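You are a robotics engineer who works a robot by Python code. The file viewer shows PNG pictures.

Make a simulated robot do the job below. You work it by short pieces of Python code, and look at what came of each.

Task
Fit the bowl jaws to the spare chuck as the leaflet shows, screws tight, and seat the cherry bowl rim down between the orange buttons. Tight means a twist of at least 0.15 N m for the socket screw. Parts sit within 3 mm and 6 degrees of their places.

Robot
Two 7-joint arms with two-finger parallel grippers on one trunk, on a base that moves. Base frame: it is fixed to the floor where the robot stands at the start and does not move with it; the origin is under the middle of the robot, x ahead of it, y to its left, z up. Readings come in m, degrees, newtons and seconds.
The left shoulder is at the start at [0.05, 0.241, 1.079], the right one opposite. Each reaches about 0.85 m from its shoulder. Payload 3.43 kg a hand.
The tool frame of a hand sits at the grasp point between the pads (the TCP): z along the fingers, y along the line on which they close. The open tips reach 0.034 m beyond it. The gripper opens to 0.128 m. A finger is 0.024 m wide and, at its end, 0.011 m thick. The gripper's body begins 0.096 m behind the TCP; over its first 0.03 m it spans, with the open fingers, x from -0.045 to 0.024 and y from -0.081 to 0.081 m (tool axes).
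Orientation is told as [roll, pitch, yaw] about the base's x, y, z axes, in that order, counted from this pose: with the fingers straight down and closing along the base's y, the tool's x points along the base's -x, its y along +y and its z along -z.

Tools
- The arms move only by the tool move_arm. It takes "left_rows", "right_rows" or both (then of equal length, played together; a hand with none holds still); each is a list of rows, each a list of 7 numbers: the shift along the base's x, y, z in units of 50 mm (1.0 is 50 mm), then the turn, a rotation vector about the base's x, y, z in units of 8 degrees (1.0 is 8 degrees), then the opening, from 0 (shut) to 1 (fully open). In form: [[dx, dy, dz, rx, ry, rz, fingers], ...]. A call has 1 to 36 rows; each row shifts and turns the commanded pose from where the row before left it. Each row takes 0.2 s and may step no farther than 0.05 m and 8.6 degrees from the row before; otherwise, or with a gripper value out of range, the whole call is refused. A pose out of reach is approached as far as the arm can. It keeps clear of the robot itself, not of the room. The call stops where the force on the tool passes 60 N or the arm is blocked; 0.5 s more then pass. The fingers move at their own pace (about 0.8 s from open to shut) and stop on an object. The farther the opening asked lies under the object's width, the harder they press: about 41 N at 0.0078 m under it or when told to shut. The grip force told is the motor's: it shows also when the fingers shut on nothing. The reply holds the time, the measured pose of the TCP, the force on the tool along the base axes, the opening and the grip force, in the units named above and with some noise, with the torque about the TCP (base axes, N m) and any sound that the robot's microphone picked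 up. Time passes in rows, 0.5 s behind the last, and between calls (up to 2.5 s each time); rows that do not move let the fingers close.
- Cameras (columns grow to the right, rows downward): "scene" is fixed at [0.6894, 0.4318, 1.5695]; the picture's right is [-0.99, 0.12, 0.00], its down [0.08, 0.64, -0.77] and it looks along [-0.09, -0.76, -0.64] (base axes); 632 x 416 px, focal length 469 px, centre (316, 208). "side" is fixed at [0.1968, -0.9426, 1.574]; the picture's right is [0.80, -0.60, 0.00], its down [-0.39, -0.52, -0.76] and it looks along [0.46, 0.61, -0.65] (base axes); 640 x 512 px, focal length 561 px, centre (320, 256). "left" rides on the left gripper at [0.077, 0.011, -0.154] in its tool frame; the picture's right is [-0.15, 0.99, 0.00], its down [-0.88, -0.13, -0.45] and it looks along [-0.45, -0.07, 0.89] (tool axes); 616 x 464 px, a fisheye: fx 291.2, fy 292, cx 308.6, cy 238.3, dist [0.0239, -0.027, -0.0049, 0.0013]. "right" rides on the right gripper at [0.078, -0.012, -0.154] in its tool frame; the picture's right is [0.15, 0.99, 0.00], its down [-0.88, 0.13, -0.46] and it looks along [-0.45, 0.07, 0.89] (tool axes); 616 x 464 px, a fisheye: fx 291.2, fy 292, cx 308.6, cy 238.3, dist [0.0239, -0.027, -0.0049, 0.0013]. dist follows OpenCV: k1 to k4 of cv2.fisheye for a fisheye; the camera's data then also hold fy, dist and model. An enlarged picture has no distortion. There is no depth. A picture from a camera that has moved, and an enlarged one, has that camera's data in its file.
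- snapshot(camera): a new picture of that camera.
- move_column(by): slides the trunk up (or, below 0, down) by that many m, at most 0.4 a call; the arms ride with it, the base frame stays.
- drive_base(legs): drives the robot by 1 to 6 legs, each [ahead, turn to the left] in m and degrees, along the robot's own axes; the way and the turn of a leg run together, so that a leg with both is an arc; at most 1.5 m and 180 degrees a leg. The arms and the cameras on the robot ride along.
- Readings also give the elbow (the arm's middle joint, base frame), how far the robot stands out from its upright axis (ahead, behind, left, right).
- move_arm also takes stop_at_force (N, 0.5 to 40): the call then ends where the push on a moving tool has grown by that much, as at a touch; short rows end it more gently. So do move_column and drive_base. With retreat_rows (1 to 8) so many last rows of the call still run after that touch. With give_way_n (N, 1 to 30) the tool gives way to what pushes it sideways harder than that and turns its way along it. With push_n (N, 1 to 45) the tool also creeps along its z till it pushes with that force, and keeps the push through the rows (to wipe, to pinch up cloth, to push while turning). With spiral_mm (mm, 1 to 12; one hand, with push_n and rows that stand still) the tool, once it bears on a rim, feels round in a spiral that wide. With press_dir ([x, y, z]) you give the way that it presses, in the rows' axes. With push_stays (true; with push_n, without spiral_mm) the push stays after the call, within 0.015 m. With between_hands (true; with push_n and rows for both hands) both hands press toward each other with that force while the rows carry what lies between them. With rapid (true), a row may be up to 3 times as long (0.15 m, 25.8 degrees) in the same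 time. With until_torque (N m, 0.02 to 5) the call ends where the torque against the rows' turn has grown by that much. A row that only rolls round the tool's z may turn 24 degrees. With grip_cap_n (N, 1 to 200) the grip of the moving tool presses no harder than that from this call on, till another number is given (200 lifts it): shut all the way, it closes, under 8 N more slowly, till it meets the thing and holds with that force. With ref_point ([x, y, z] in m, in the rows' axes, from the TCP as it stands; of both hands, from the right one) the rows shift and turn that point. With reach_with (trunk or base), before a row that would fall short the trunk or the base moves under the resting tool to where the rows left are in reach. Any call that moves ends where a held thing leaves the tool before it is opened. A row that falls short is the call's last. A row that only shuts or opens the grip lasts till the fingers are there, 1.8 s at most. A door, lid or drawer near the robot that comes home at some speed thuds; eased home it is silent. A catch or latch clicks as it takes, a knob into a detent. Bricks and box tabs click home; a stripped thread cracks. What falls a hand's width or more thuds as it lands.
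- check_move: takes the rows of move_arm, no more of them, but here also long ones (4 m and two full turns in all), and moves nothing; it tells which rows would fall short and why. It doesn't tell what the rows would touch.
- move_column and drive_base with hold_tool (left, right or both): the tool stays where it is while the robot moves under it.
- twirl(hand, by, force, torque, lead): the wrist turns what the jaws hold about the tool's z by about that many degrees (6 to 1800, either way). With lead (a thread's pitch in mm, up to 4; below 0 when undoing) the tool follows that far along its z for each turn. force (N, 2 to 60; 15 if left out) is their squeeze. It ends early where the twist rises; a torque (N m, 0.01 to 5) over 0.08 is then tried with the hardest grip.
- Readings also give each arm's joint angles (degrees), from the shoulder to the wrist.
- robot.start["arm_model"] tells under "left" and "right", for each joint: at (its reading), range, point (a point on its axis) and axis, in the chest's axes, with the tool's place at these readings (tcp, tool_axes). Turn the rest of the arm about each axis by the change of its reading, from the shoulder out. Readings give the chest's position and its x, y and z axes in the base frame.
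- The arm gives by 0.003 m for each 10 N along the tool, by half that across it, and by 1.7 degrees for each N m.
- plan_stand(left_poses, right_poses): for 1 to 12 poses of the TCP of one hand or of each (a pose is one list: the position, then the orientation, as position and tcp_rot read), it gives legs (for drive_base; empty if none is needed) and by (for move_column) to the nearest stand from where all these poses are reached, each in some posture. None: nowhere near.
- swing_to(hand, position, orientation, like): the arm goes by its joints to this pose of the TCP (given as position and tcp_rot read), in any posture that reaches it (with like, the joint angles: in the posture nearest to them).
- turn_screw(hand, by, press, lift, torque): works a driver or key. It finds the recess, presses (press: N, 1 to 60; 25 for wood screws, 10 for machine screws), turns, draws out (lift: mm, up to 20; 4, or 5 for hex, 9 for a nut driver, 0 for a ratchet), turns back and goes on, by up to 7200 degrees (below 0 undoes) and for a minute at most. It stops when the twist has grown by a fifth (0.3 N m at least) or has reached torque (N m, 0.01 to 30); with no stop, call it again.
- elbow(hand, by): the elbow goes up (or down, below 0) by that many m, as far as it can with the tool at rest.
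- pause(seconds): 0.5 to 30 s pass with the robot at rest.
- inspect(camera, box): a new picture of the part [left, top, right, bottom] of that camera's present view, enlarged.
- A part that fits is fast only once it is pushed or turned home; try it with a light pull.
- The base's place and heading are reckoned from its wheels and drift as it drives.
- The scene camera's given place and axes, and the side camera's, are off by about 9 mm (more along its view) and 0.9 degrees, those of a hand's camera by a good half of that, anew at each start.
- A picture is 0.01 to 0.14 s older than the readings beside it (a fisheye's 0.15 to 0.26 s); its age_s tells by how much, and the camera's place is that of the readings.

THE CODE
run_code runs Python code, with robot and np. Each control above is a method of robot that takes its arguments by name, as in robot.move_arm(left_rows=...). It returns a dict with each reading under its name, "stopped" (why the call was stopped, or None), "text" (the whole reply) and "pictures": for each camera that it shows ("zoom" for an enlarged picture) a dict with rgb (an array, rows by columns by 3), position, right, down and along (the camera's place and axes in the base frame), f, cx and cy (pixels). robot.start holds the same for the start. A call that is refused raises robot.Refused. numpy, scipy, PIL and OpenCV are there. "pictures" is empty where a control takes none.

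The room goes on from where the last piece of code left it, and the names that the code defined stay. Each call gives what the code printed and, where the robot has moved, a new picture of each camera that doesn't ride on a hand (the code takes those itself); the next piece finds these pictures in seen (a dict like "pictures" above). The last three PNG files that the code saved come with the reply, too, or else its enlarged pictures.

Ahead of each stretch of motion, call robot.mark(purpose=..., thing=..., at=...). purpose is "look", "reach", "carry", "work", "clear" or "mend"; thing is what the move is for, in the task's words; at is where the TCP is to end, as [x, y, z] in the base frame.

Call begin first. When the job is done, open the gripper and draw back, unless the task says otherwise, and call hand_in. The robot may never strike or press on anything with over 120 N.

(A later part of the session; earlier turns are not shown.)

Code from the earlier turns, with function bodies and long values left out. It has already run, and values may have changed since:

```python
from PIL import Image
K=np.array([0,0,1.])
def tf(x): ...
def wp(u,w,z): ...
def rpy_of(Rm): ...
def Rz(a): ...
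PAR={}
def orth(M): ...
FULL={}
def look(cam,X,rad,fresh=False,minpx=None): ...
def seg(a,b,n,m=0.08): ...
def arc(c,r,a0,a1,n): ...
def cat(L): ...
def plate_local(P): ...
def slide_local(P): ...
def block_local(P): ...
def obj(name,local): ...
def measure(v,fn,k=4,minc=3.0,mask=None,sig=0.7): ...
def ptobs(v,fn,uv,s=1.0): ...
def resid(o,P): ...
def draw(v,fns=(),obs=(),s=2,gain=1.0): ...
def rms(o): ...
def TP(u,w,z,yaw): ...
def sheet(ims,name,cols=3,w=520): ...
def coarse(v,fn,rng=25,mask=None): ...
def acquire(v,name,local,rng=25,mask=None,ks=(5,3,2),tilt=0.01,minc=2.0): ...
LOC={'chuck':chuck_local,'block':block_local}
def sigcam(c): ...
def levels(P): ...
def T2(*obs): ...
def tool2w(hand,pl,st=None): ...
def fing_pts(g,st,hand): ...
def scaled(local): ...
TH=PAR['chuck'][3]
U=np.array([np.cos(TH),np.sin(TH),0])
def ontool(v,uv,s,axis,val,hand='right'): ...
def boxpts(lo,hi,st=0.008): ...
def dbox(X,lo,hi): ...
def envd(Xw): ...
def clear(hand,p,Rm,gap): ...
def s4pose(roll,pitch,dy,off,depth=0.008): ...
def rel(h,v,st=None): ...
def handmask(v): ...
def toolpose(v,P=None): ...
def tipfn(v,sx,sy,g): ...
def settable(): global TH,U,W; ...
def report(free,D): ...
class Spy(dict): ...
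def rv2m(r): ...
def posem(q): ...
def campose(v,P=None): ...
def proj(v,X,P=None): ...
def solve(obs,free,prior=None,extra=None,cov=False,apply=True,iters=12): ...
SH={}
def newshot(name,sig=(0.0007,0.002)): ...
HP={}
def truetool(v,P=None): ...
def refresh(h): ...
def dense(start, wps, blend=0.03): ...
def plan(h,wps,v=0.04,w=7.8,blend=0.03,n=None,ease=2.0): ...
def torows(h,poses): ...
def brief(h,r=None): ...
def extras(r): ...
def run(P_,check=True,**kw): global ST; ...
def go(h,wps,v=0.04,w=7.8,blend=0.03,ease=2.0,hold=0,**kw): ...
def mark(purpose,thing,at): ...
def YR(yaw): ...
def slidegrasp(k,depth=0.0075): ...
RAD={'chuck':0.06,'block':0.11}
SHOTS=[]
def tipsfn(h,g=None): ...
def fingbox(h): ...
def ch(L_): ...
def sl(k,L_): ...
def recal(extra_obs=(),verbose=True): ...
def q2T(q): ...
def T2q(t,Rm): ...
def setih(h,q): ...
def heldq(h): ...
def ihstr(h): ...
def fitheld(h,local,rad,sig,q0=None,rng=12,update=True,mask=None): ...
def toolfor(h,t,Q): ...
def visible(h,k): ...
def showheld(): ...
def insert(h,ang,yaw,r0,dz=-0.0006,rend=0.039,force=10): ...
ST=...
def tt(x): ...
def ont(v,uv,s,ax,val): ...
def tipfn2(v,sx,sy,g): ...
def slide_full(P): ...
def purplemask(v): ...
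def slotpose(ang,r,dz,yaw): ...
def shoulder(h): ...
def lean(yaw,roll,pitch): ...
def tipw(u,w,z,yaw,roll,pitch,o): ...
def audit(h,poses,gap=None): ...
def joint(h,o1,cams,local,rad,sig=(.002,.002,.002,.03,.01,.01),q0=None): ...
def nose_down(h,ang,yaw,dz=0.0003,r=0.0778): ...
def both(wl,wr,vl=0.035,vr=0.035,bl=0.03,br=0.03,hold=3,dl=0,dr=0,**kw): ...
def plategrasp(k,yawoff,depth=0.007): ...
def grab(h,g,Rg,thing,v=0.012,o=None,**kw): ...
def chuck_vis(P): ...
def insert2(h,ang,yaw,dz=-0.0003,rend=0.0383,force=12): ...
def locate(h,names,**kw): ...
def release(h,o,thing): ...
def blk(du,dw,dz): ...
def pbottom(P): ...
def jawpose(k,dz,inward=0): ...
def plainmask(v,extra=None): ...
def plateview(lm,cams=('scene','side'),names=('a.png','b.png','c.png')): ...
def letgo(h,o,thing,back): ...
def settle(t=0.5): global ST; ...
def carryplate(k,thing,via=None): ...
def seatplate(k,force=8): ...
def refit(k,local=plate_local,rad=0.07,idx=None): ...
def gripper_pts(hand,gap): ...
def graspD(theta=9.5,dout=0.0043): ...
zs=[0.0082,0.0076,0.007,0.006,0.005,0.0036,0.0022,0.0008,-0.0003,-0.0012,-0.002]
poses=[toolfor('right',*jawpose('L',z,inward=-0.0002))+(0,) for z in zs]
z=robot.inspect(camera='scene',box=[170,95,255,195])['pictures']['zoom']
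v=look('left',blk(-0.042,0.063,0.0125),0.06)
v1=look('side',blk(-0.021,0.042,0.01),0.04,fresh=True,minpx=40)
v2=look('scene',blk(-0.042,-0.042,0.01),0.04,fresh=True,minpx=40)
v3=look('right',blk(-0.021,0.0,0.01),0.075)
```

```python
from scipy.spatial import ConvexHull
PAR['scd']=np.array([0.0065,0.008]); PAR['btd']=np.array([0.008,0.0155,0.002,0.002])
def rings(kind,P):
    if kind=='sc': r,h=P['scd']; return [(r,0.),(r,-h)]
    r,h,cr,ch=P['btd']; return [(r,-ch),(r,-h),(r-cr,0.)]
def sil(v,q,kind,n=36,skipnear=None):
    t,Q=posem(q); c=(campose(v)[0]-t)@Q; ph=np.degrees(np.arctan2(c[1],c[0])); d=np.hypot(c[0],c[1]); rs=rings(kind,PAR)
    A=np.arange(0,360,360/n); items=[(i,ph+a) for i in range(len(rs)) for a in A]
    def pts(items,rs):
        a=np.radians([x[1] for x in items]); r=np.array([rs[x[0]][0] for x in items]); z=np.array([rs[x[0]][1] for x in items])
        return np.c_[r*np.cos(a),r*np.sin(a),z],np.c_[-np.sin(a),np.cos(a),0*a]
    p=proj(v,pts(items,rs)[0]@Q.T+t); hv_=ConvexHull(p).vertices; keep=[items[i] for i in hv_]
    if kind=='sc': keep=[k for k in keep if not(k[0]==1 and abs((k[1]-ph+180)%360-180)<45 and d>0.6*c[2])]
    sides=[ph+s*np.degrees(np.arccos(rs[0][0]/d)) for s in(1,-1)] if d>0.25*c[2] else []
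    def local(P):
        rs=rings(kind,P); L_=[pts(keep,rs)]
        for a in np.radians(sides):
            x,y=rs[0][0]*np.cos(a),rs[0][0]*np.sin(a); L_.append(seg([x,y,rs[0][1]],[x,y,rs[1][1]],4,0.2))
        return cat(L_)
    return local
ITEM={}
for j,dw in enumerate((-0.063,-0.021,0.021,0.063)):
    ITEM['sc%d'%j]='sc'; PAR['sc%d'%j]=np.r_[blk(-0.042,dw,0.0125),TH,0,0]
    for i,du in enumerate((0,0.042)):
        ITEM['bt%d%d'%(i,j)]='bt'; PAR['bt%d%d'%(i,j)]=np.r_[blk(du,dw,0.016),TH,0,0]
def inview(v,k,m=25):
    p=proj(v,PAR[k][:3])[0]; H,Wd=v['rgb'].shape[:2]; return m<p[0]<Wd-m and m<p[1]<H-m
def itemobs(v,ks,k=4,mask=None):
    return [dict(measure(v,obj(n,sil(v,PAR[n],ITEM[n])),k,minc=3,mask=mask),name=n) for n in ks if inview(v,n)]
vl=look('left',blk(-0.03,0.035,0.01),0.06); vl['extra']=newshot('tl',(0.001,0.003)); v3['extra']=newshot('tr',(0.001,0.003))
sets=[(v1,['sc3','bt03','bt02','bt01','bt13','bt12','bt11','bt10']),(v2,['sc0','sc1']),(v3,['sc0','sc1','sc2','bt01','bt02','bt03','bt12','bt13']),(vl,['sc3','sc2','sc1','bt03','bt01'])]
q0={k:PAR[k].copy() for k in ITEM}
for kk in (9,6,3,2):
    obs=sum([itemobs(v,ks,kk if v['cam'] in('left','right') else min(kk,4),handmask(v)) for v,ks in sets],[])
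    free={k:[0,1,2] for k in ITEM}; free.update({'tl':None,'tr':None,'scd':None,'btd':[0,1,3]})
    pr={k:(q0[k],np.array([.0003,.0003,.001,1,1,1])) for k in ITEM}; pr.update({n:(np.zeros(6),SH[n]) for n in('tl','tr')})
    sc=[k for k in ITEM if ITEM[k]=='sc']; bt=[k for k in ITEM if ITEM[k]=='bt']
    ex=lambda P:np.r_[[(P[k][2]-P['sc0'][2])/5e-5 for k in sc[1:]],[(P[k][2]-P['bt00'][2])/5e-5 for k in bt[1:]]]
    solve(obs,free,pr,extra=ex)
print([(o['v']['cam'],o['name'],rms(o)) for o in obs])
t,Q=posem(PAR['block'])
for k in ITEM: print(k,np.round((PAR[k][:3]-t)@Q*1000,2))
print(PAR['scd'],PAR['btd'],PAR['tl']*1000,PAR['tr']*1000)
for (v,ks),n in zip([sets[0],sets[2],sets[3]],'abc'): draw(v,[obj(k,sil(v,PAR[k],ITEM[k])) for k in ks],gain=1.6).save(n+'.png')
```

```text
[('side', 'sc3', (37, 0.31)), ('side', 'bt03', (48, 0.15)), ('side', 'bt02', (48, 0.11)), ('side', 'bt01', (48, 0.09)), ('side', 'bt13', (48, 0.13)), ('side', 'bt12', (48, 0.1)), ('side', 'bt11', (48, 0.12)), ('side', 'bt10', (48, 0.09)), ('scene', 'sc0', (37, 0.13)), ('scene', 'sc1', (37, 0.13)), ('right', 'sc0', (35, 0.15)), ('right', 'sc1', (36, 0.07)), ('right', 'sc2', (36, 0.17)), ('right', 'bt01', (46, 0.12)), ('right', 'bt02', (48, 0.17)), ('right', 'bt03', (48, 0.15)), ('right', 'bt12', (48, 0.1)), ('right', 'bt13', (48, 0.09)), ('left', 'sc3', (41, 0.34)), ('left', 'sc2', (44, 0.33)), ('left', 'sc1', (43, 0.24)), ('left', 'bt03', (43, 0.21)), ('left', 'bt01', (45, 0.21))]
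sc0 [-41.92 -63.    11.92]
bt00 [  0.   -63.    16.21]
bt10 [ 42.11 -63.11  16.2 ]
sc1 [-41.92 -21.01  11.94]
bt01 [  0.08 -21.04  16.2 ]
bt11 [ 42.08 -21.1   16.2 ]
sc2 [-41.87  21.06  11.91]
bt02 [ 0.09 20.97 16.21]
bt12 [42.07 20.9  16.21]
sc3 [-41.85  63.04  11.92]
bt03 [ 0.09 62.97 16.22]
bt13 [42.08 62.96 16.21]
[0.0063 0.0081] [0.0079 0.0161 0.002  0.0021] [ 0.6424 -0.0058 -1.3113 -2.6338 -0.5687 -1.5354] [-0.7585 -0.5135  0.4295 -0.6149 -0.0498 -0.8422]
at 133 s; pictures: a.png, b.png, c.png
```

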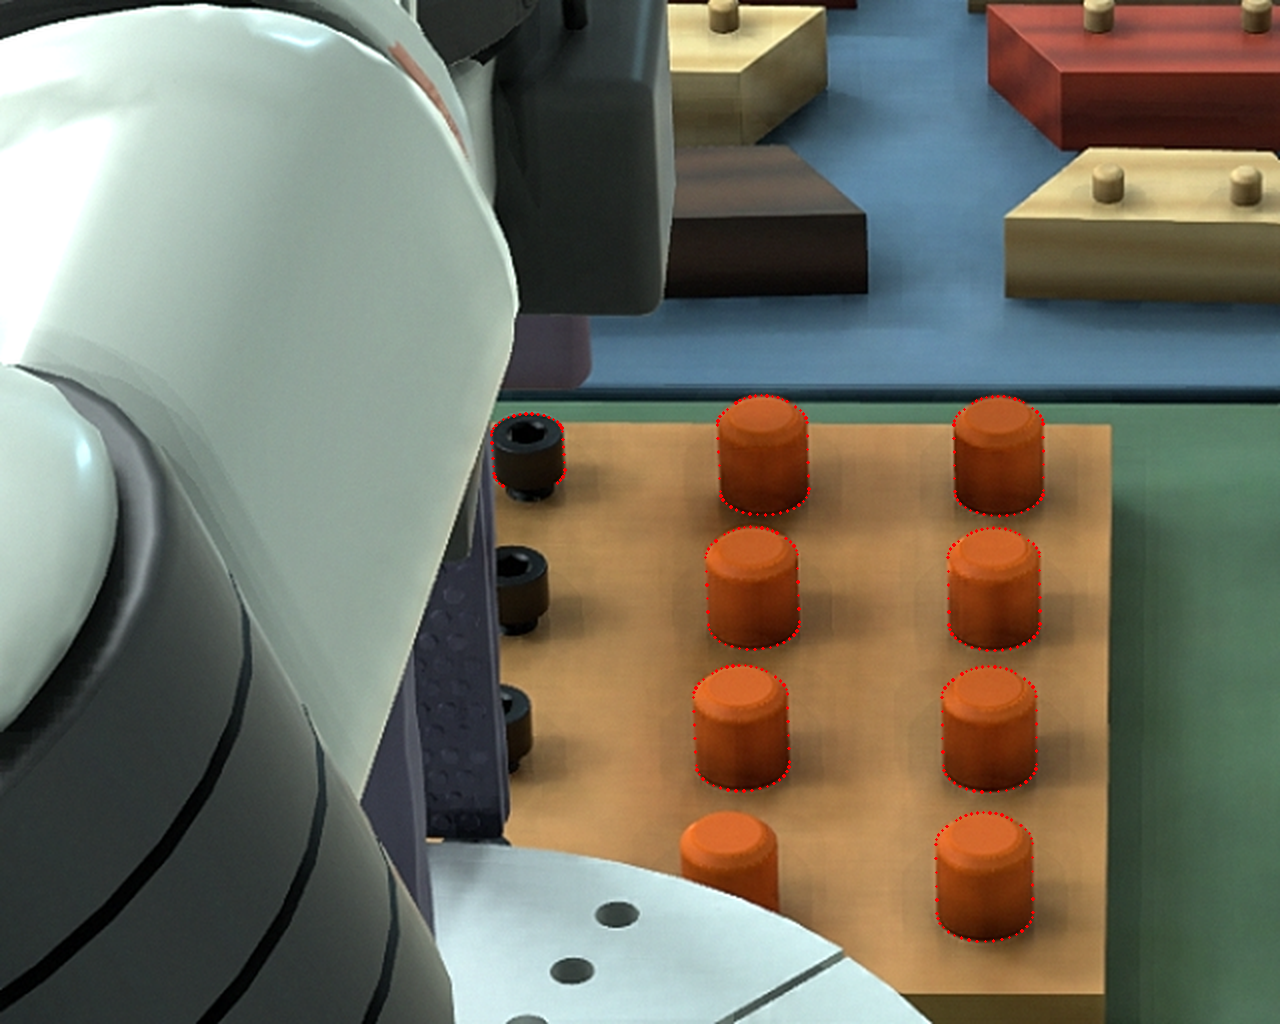

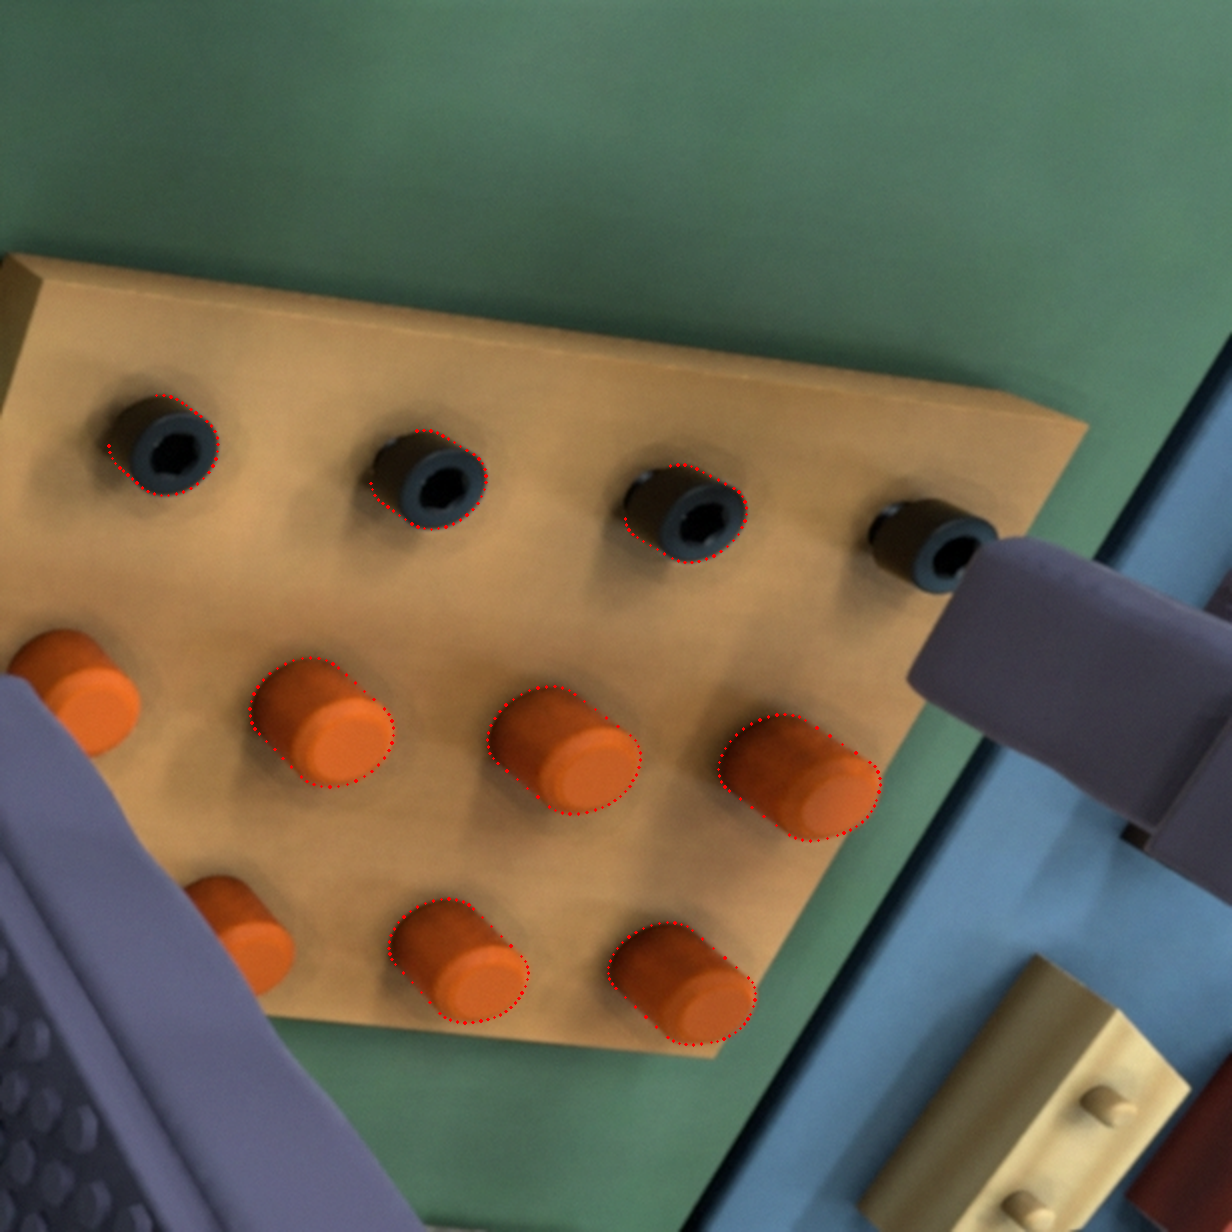

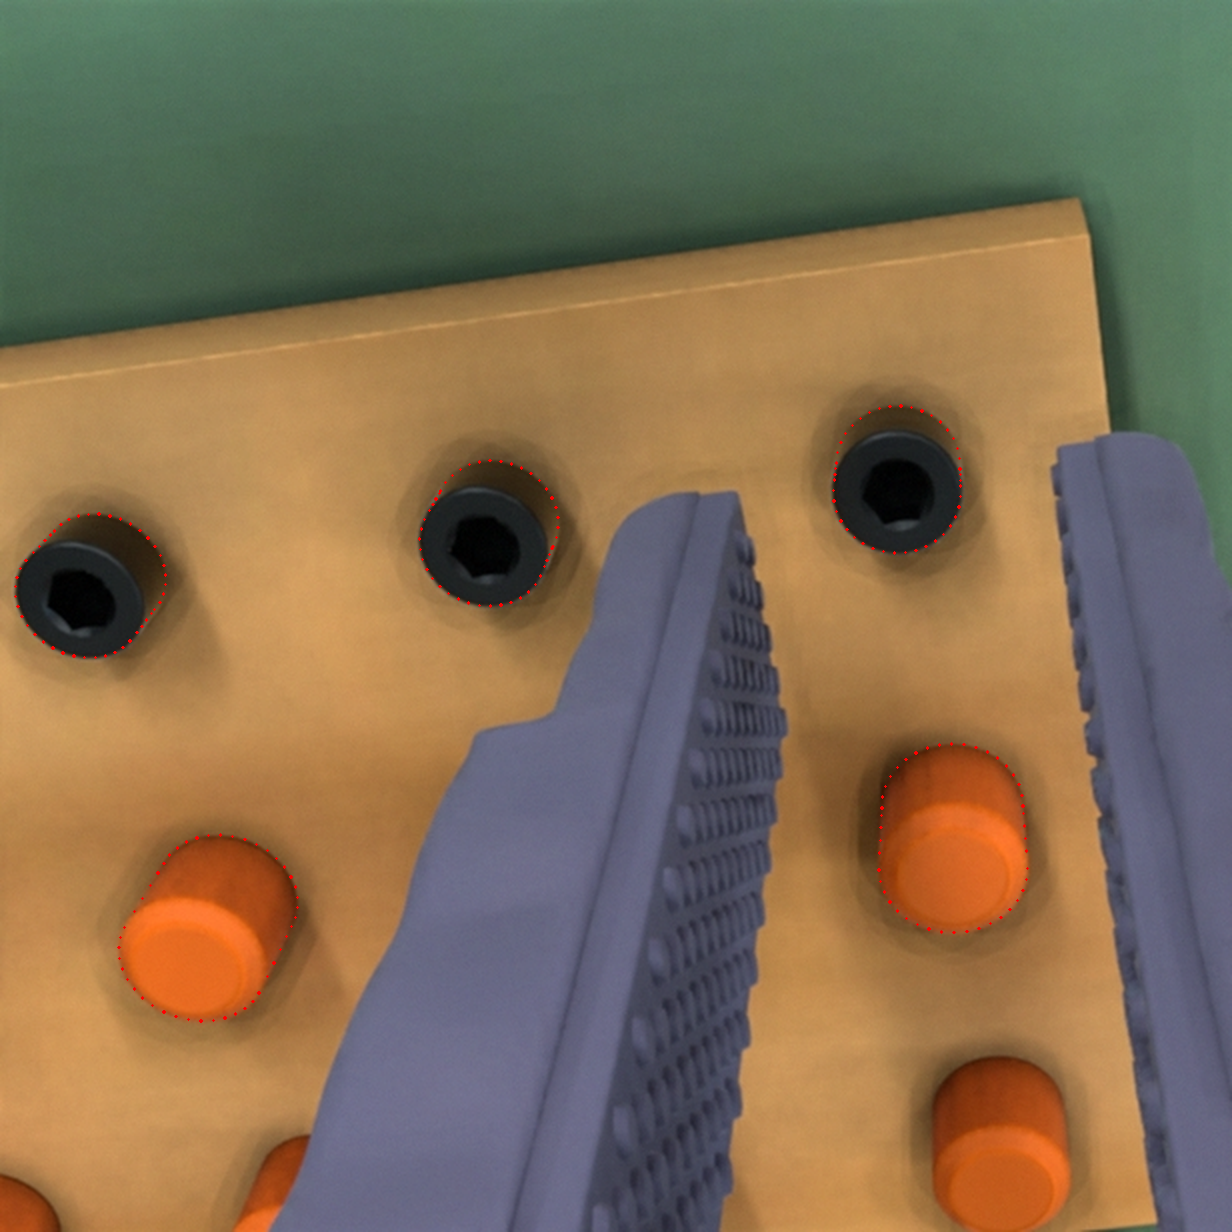

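```python
HP['left']=truetool(vl)
B0=wp(0.908,-0.150,0.88)
vb1=look('side',B0,0.085,fresh=True); vb2=look('scene',B0,0.085,fresh=True)
draw(vb1,gain=1.6).save('a.png'); draw(vb2,gain=1.8).save('b.png')
```

```text
at 133 s; pictures: a.png, b.png
```

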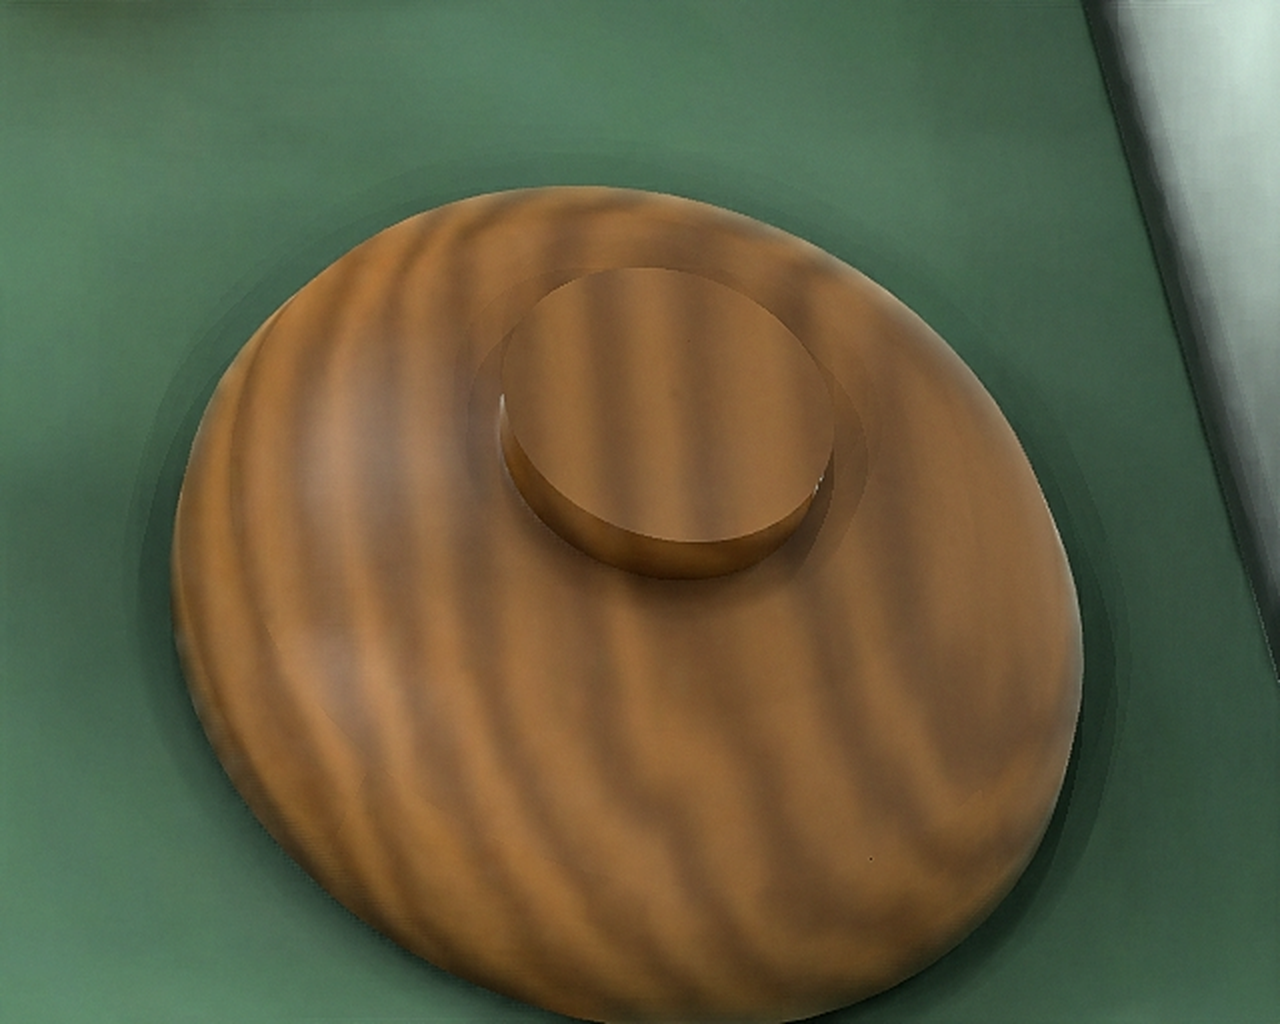

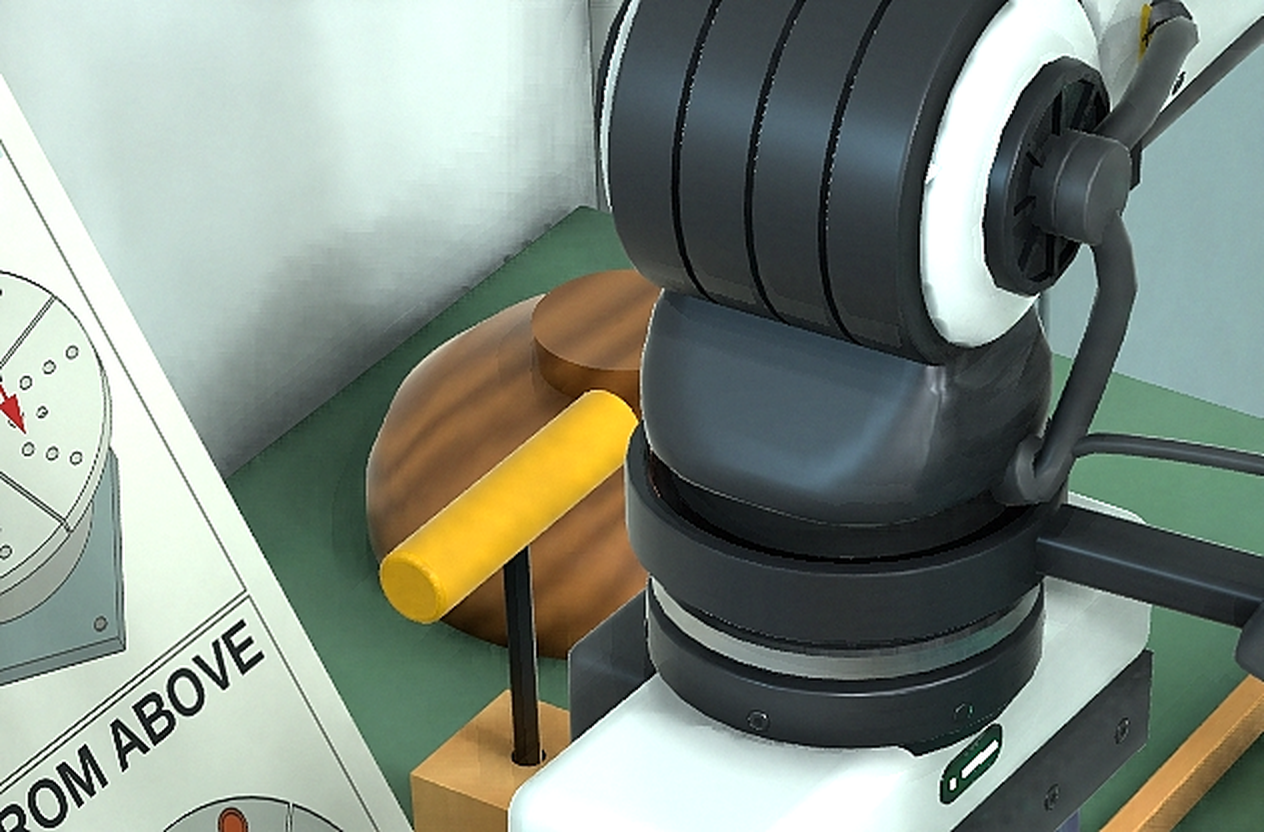

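```python
vb1=look('side',wp(0.905,-0.16,0.87),0.10,fresh=True)
PAR['bowl']=np.r_[wp(0.908,-0.150,0.908),TH,0,0]; PAR['bowld']=np.array([0.024,0.010,0.0715,0.058])
def bowl_local(v,parts=('top','base','rim')):
    t,Q=posem(PAR['bowl']); c=(campose(v)[0]-t)@Q; ph=np.degrees(np.arctan2(c[1],c[0]))
    def local(P):
        rf,hf,rr,hr=P['bowld']; L_=[]
        if 'top' in parts: L_.append(arc([0,0,0],rf,0,360,40))
        if 'base' in parts: L_.append(arc([0,0,-hf],rf,ph-70,ph+70,16))
        if 'rim' in parts: L_.append(arc([0,0,-hr],rr,ph-75,ph+75,40))
        return cat(L_)
    return local
mk2=lambda X,p:(p[:,0]<315)&~((p[:,0]>185)&(p[:,1]>193)&(p[:,1]<316))
for kk in(12,8,4,2):
    obs=[measure(vb1,obj('bowl',bowl_local(vb1)),kk,minc=1.5),measure(vb2,obj('bowl',bowl_local(vb2)),min(kk,6),minc=1.5,mask=mk2)]
    solve(obs,{'bowl':[0,1,2],'bowld':None},extra=lambda P:np.array([(P['bowl'][2]-P['bowld'][3]-0.8494)/0.001]))
print(tf(PAR['bowl'][:3]),PAR['bowld'],[rms(o) for o in obs])
draw(vb1,[obj('bowl',bowl_local(vb1))],gain=1.6).save('a.png'); draw(vb2,[obj('bowl',bowl_local(vb2))],gain=1.8).save('b.png')
```

```text
[ 0.9078 -0.1497  0.9081] [0.025  0.01   0.0708 0.0583] [(92, 0.26), (29, 0.12)]
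at 133 s; pictures: a.png, b.png
```

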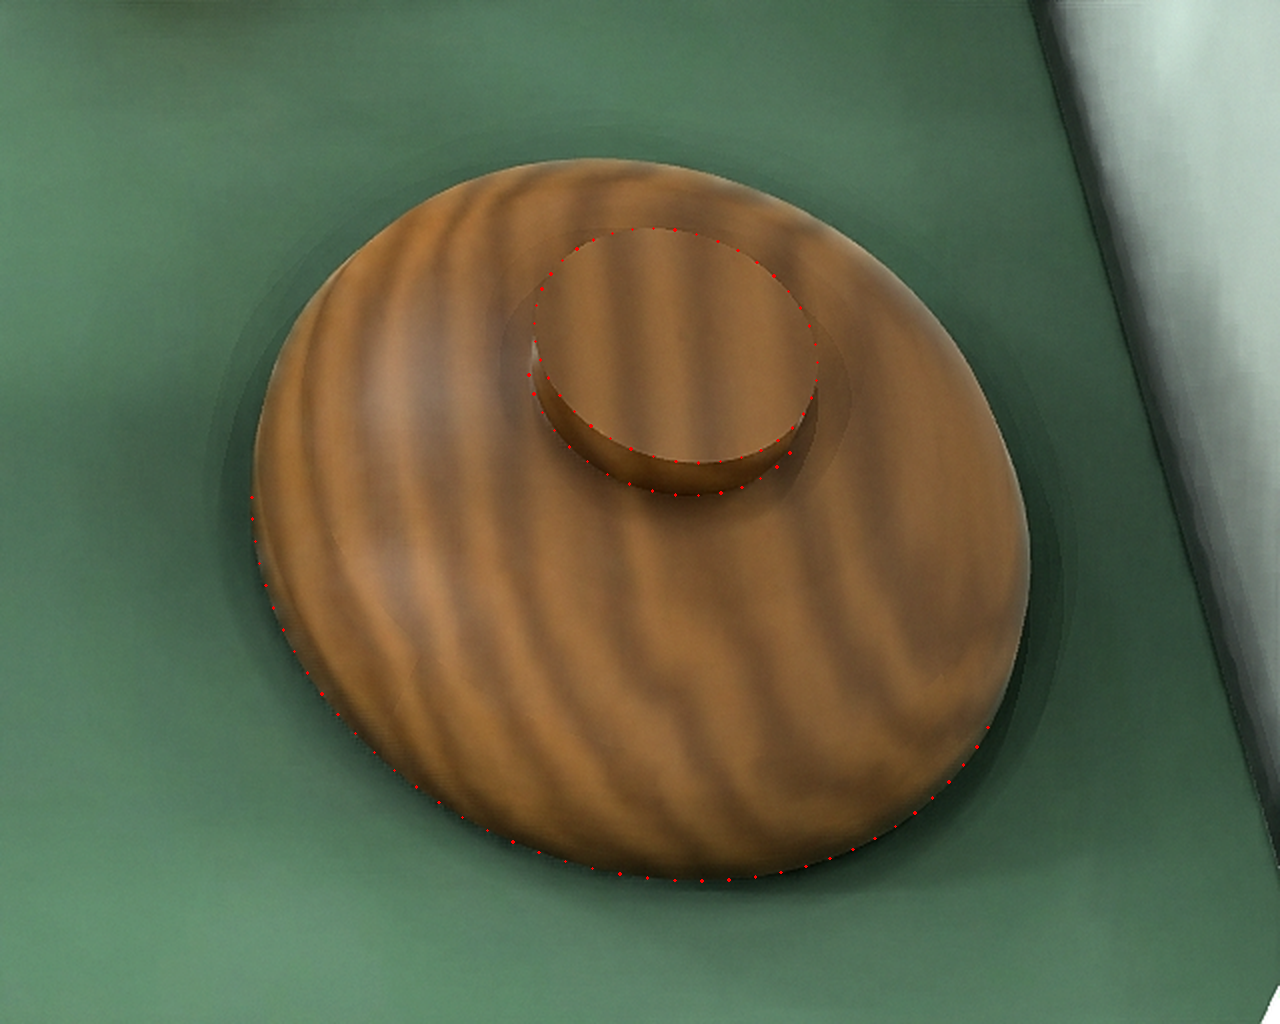

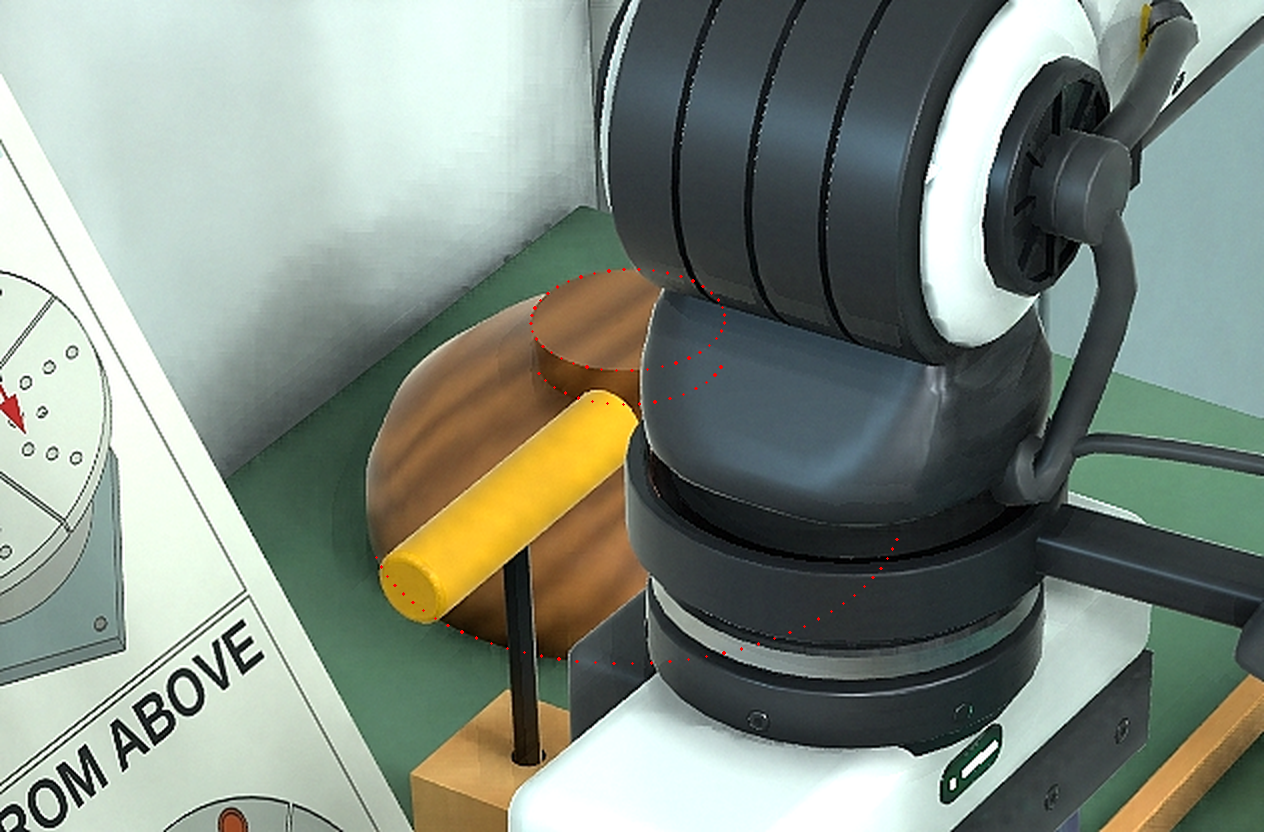

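```python
locate('right',['q_R','q_N','q_F','q_L'],keep=False)
p0,Rm=HP['right']
hb=PAR['bowl'][:3]+K*(0.034+0.018)
wps=[(p0+K*0.05,Rm,0.68),(wp(0.75,-0.09,p0[2]+0.045),YR(0),0.6),(hb+K*0.025-U*0.02,YR(0),0.53),(hb,YR(0),0.53)]
pl=plan('right',wps,v=0.045,blend=[0.025,0.08,0.03],ease=2.5)
audit('right',pl)
mark('clear','jaw plate',hb)
run({'right':pl+[pl[-1]]})
for k in('q_R','q_N','q_F','q_L'): refit(k)
```

```text
shot48 corr [-1.   -0.49  0.29 -0.39 -0.96 -1.05] sd [0.12 0.13 0.08 0.67 0.56 0.24] {'q_R': ((152, 0.23), 0.23), 'q_N': ((168, 0.18), 0.23), 'q_F': ((77, 0.27), 0.26), 'q_L': ((170, 0.13), 0.2)} 
  tool [0.6269 0.2021 0.9702] [ 2.1466  0.1251 -0.4736] reading-tool [-1.33 -0.66  0.44]
0 [0.627 0.203 0.948] reach 0.446 [(('tip', 'leaf'), 172), (('fing', 'leaf'), 189)]
1 [0.628 0.201 0.976] reach 0.454 [(('tip', 'leaf'), 184), (('fing', 'leaf'), 202)]
2 [0.643 0.166 0.986] reach 0.447 [(('tip', 'leaf'), 177), (('tip', 'key'), 187)]
3 [0.659 0.127 0.985] reach 0.438 [(('tip', 'key'), 161), (('tip', 'leaf'), 162)]
4 [0.675 0.089 0.984] reach 0.432 [(('tip', 'key'), 142), (('tip', 'leaf'), 148)]
5 [0.691 0.05  0.984] reach 0.431 [(('tip', 'key'), 126), (('tip', 'leaf'), 134)]
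6 [0.707 0.012 0.983] reach 0.433 [(('tip', 'key'), 110), (('tip', 'leaf'), 120)]
7 [ 0.724 -0.026  0.982] reach 0.439 [(('tip', 'key'), 94), (('fing', 'key'), 106)]
8 [ 0.745 -0.062  0.98 ] reach 0.452 [(('tip', 'key'), 72), (('fing', 'key'), 87)]
9 [ 0.773 -0.092  0.975] reach 0.475 [(('tip', 'key'), 44), (('fing', 'key'), 62)]
10 [ 0.807 -0.114  0.969] reach 0.505 [(('tip', 'key'), 23), (('fing', 'key'), 41)]
11 [ 0.845 -0.131  0.961] reach 0.539 [(('tip', 'key'), 35), (('fing', 'key'), 43)]
12 [ 0.882 -0.146  0.95 ] reach 0.573 [(('tip', 'bowl'), 39), (('tip', 'key'), 59)]
13 [ 0.902 -0.15   0.934] reach 0.588 [(('tip', 'bowl'), 22), (('box', 'wall'), 58)]
14 [ 0.908 -0.15   0.926] reach 0.593 [(('tip', 'bowl'), 15), (('box', 'wall'), 52)]
  > right joints allow a turn about the tool's z of: [340.0, 0.0]
right tf [ 0.9079 -0.1522  0.9588] rot [0.0, 0.1, -37.5] F [-1.1, -0.1, 1.0] T [-0.04, -0.01, -0.04] gap 0.0684 0.0 q [102.6, 32.5, -93.6, 36.1, -86.2, 100.5, -165.9] chest z 1.0818
  miss mm [ 0.32 -0.71 -3.17] deg [ 0.14 -0.04  0.2 ]
q_R scene (170, 0.09) (170, 0.09)
q_R side (133, 0.14) (133, 0.11)
q_R [ -0.5834 -39.4517  16.8118] -89.6607580975545 [ 0.0759 -0.0749]
q_N scene (170, 0.09) (170, 0.1)
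q_N side (166, 0.09) (166, 0.09)
q_N [-39.9508   0.5748  16.8342] 179.663755889191 [0.0291 0.0311]
q_F scene (170, 0.09) (170, 0.09)
q_F side (167, 0.09) (167, 0.1)
q_F [39.5285 -0.431  16.766 ] 0.3116844505802299 [0.0497 0.0291]
q_L scene (170, 0.11) (170, 0.16)
q_L side (170, 0.08) (170, 0.27)
q_L [-0.172  40.1274 16.7992] 89.91353265734946 [0.0304 0.0263]
at 137 s; pictures: scene, side, 836_zoom.png, 838_zoom.png, 840_zoom.png
```

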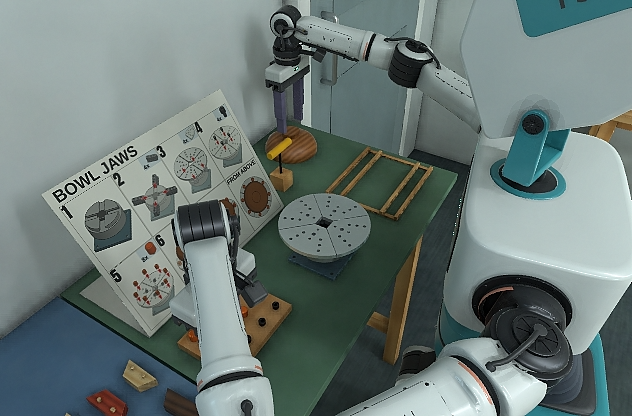

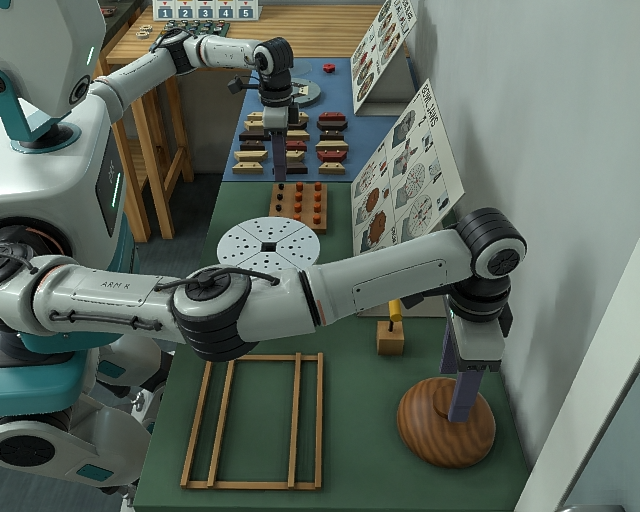

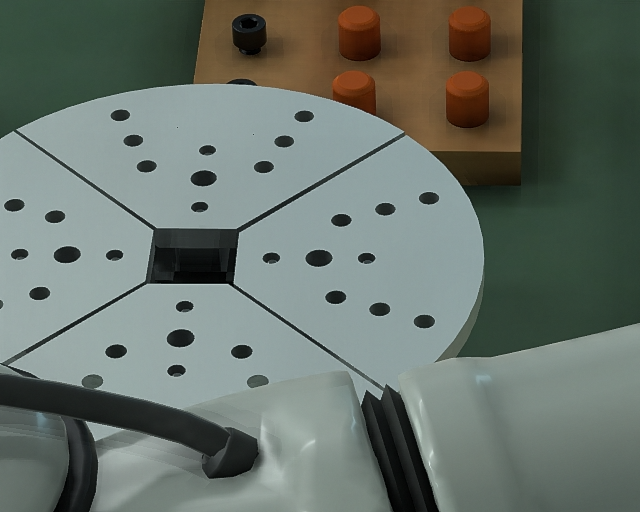

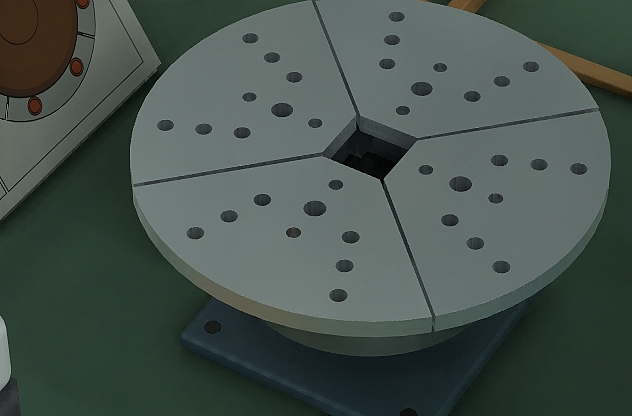

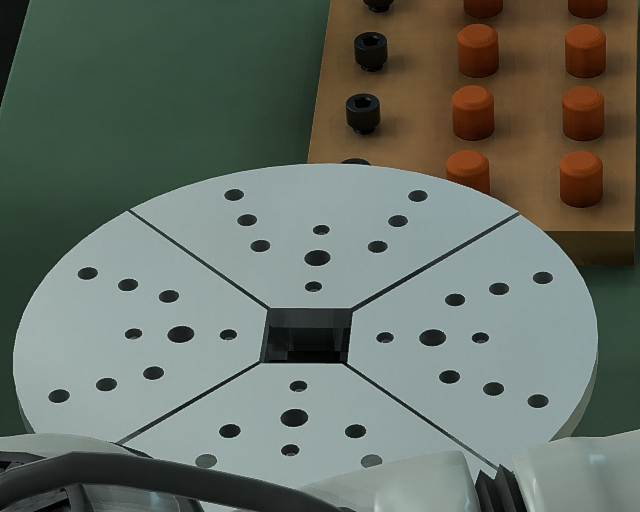

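```python
ONBLK=set(ITEM); PLACED=set()
def locb(h,X,rad=0.075,skip=(),verbose=True):
    v=look(h,X,rad); nm=newshot('shot%d'%len(SHOTS),(0.001,0.003)); v['extra']=nm; hm=handmask(v)
    ks=[k for k in sorted(ONBLK) if k not in skip and inview(v,k)]
    def edges(P):
        a,b=P['blockd']; return cat([seg([-a,b,0],[a,b,0],16),seg([-a,-b,0],[a,-b,0],16),seg([a,-b,0],[a,b,0],16),seg([-a,-b,0],[-a,b,0],16)])
    if ks:
        fs=[obj(k,sil(v,PAR[k],ITEM[k])) for k in ks]; sh=coarse(v,lambda P:cat([f(P) for f in fs]),12,hm)
        pos,Rm=campose(v); dep=(X-pos)@Rm[:,2]; PAR[nm][:3]=-Rm[:,:2]@sh*dep/v['f']
    for kk in(4,3,2):
        obs=itemobs(v,ks,kk,hm)
        if kk<4: obs.append(dict(measure(v,obj('block',edges),kk,minc=4,mask=hm),name='block'))
        for o in obs: o['s']=0.7
        P,D=solve(obs,{nm:None},{nm:(np.zeros(6),SH[nm])},cov=True)
    SHOTS.append(dict(h=h,name=nm,obs=obs,vs={'b':v},st=ST)); FULL[h]['extra']=nm; HP[h]=truetool(v)
    if verbose: print(nm,'corr',np.round(PAR[nm]*1000,2),'sd',np.round(D[nm]*1000,2),{o['name']:rms(o) for o in obs},'\n  tool',tf(HP[h][0]),rpy_of(Rz(-np.degrees(TH))@HP[h][1]))
    return v
def intool(h,X): return (X-HP[h][0])@HP[h][1]
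v=locb('left',blk(-0.03,0.035,0.01))
g=PAR['sc3'][:3]+K*(0.034-0.0064)
mark('reach','socket screw',g)
go('left',[(g+K*0.012,YR(0),0.18),(g,YR(0),0.18)],v=0.012,blend=0.005,ease=2,hold=3)
v=locb('left',blk(-0.03,0.035,0.01)); print('screw top in tool',intool('left',PAR['sc3'][:3])*1000)
draw(v,[tipsfn('left')]+[obj(k,sil(v,PAR[k],ITEM[k])) for k in ONBLK],gain=1.6).save('a.png')
v2=look('side',PAR['sc3'][:3],0.03,fresh=True,minpx=30); draw(v2,[tipsfn('left')],gain=1.8).save('b.png')
```

```text
shot49 corr [ 0.71 -0.55 -0.71  0.13 -0.71 -0.89] sd [0.2  0.14 0.16 0.7  0.84 0.32] {'bt01': (44, 0.17), 'bt02': (0, 0), 'bt03': (44, 0.25), 'bt10': (46, 0.24), 'bt11': (15, 0.15), 'bt12': (0, 0), 'bt13': (46, 0.27), 'sc1': (45, 0.2), 'sc2': (44, 0.26), 'sc3': (44, 0.37), 'block': (20, 0.13)} 
  tool [0.6266 0.4553 0.9338] [-0.2931 -0.1591  0.0563]
  > left joints allow a turn about the tool's z of: [30.0, -310.0]
left tf [0.6249 0.452  0.9055] rot [0.2, 0.1, -37.7] F [0.06, 0.23, 0.33] T [0.03, -0.01, -0.01] gap 0.0237 0.0 q [95.2, 53.5, -85.5, 106.2, -84.7, 97.7, -137.2] chest z 1.0818
  miss mm [-1.78  0.58  0.35] deg [ 0.2  -0.06 -0.  ]
shot50 corr [ 1.15 -1.18 -0.71 -0.3   1.5   0.77] sd [0.21 0.13 0.16 0.72 1.01 0.35] {'bt01': (45, 0.18), 'bt02': (0, 0), 'bt03': (41, 0.28), 'bt10': (37, 0.11), 'bt11': (16, 0.23), 'bt12': (0, 0), 'bt13': (32, 0.17), 'sc1': (37, 0.17), 'sc2': (44, 0.26), 'sc3': (33, 0.27), 'block': (13, 0.25)} 
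  tool [0.625  0.4535 0.9045] [0.1317 0.133  0.0421]
screw top in tool [-0.3639 -0.2917 27.1755]
at 139 s; pictures: scene, side, a.png, b.png
```

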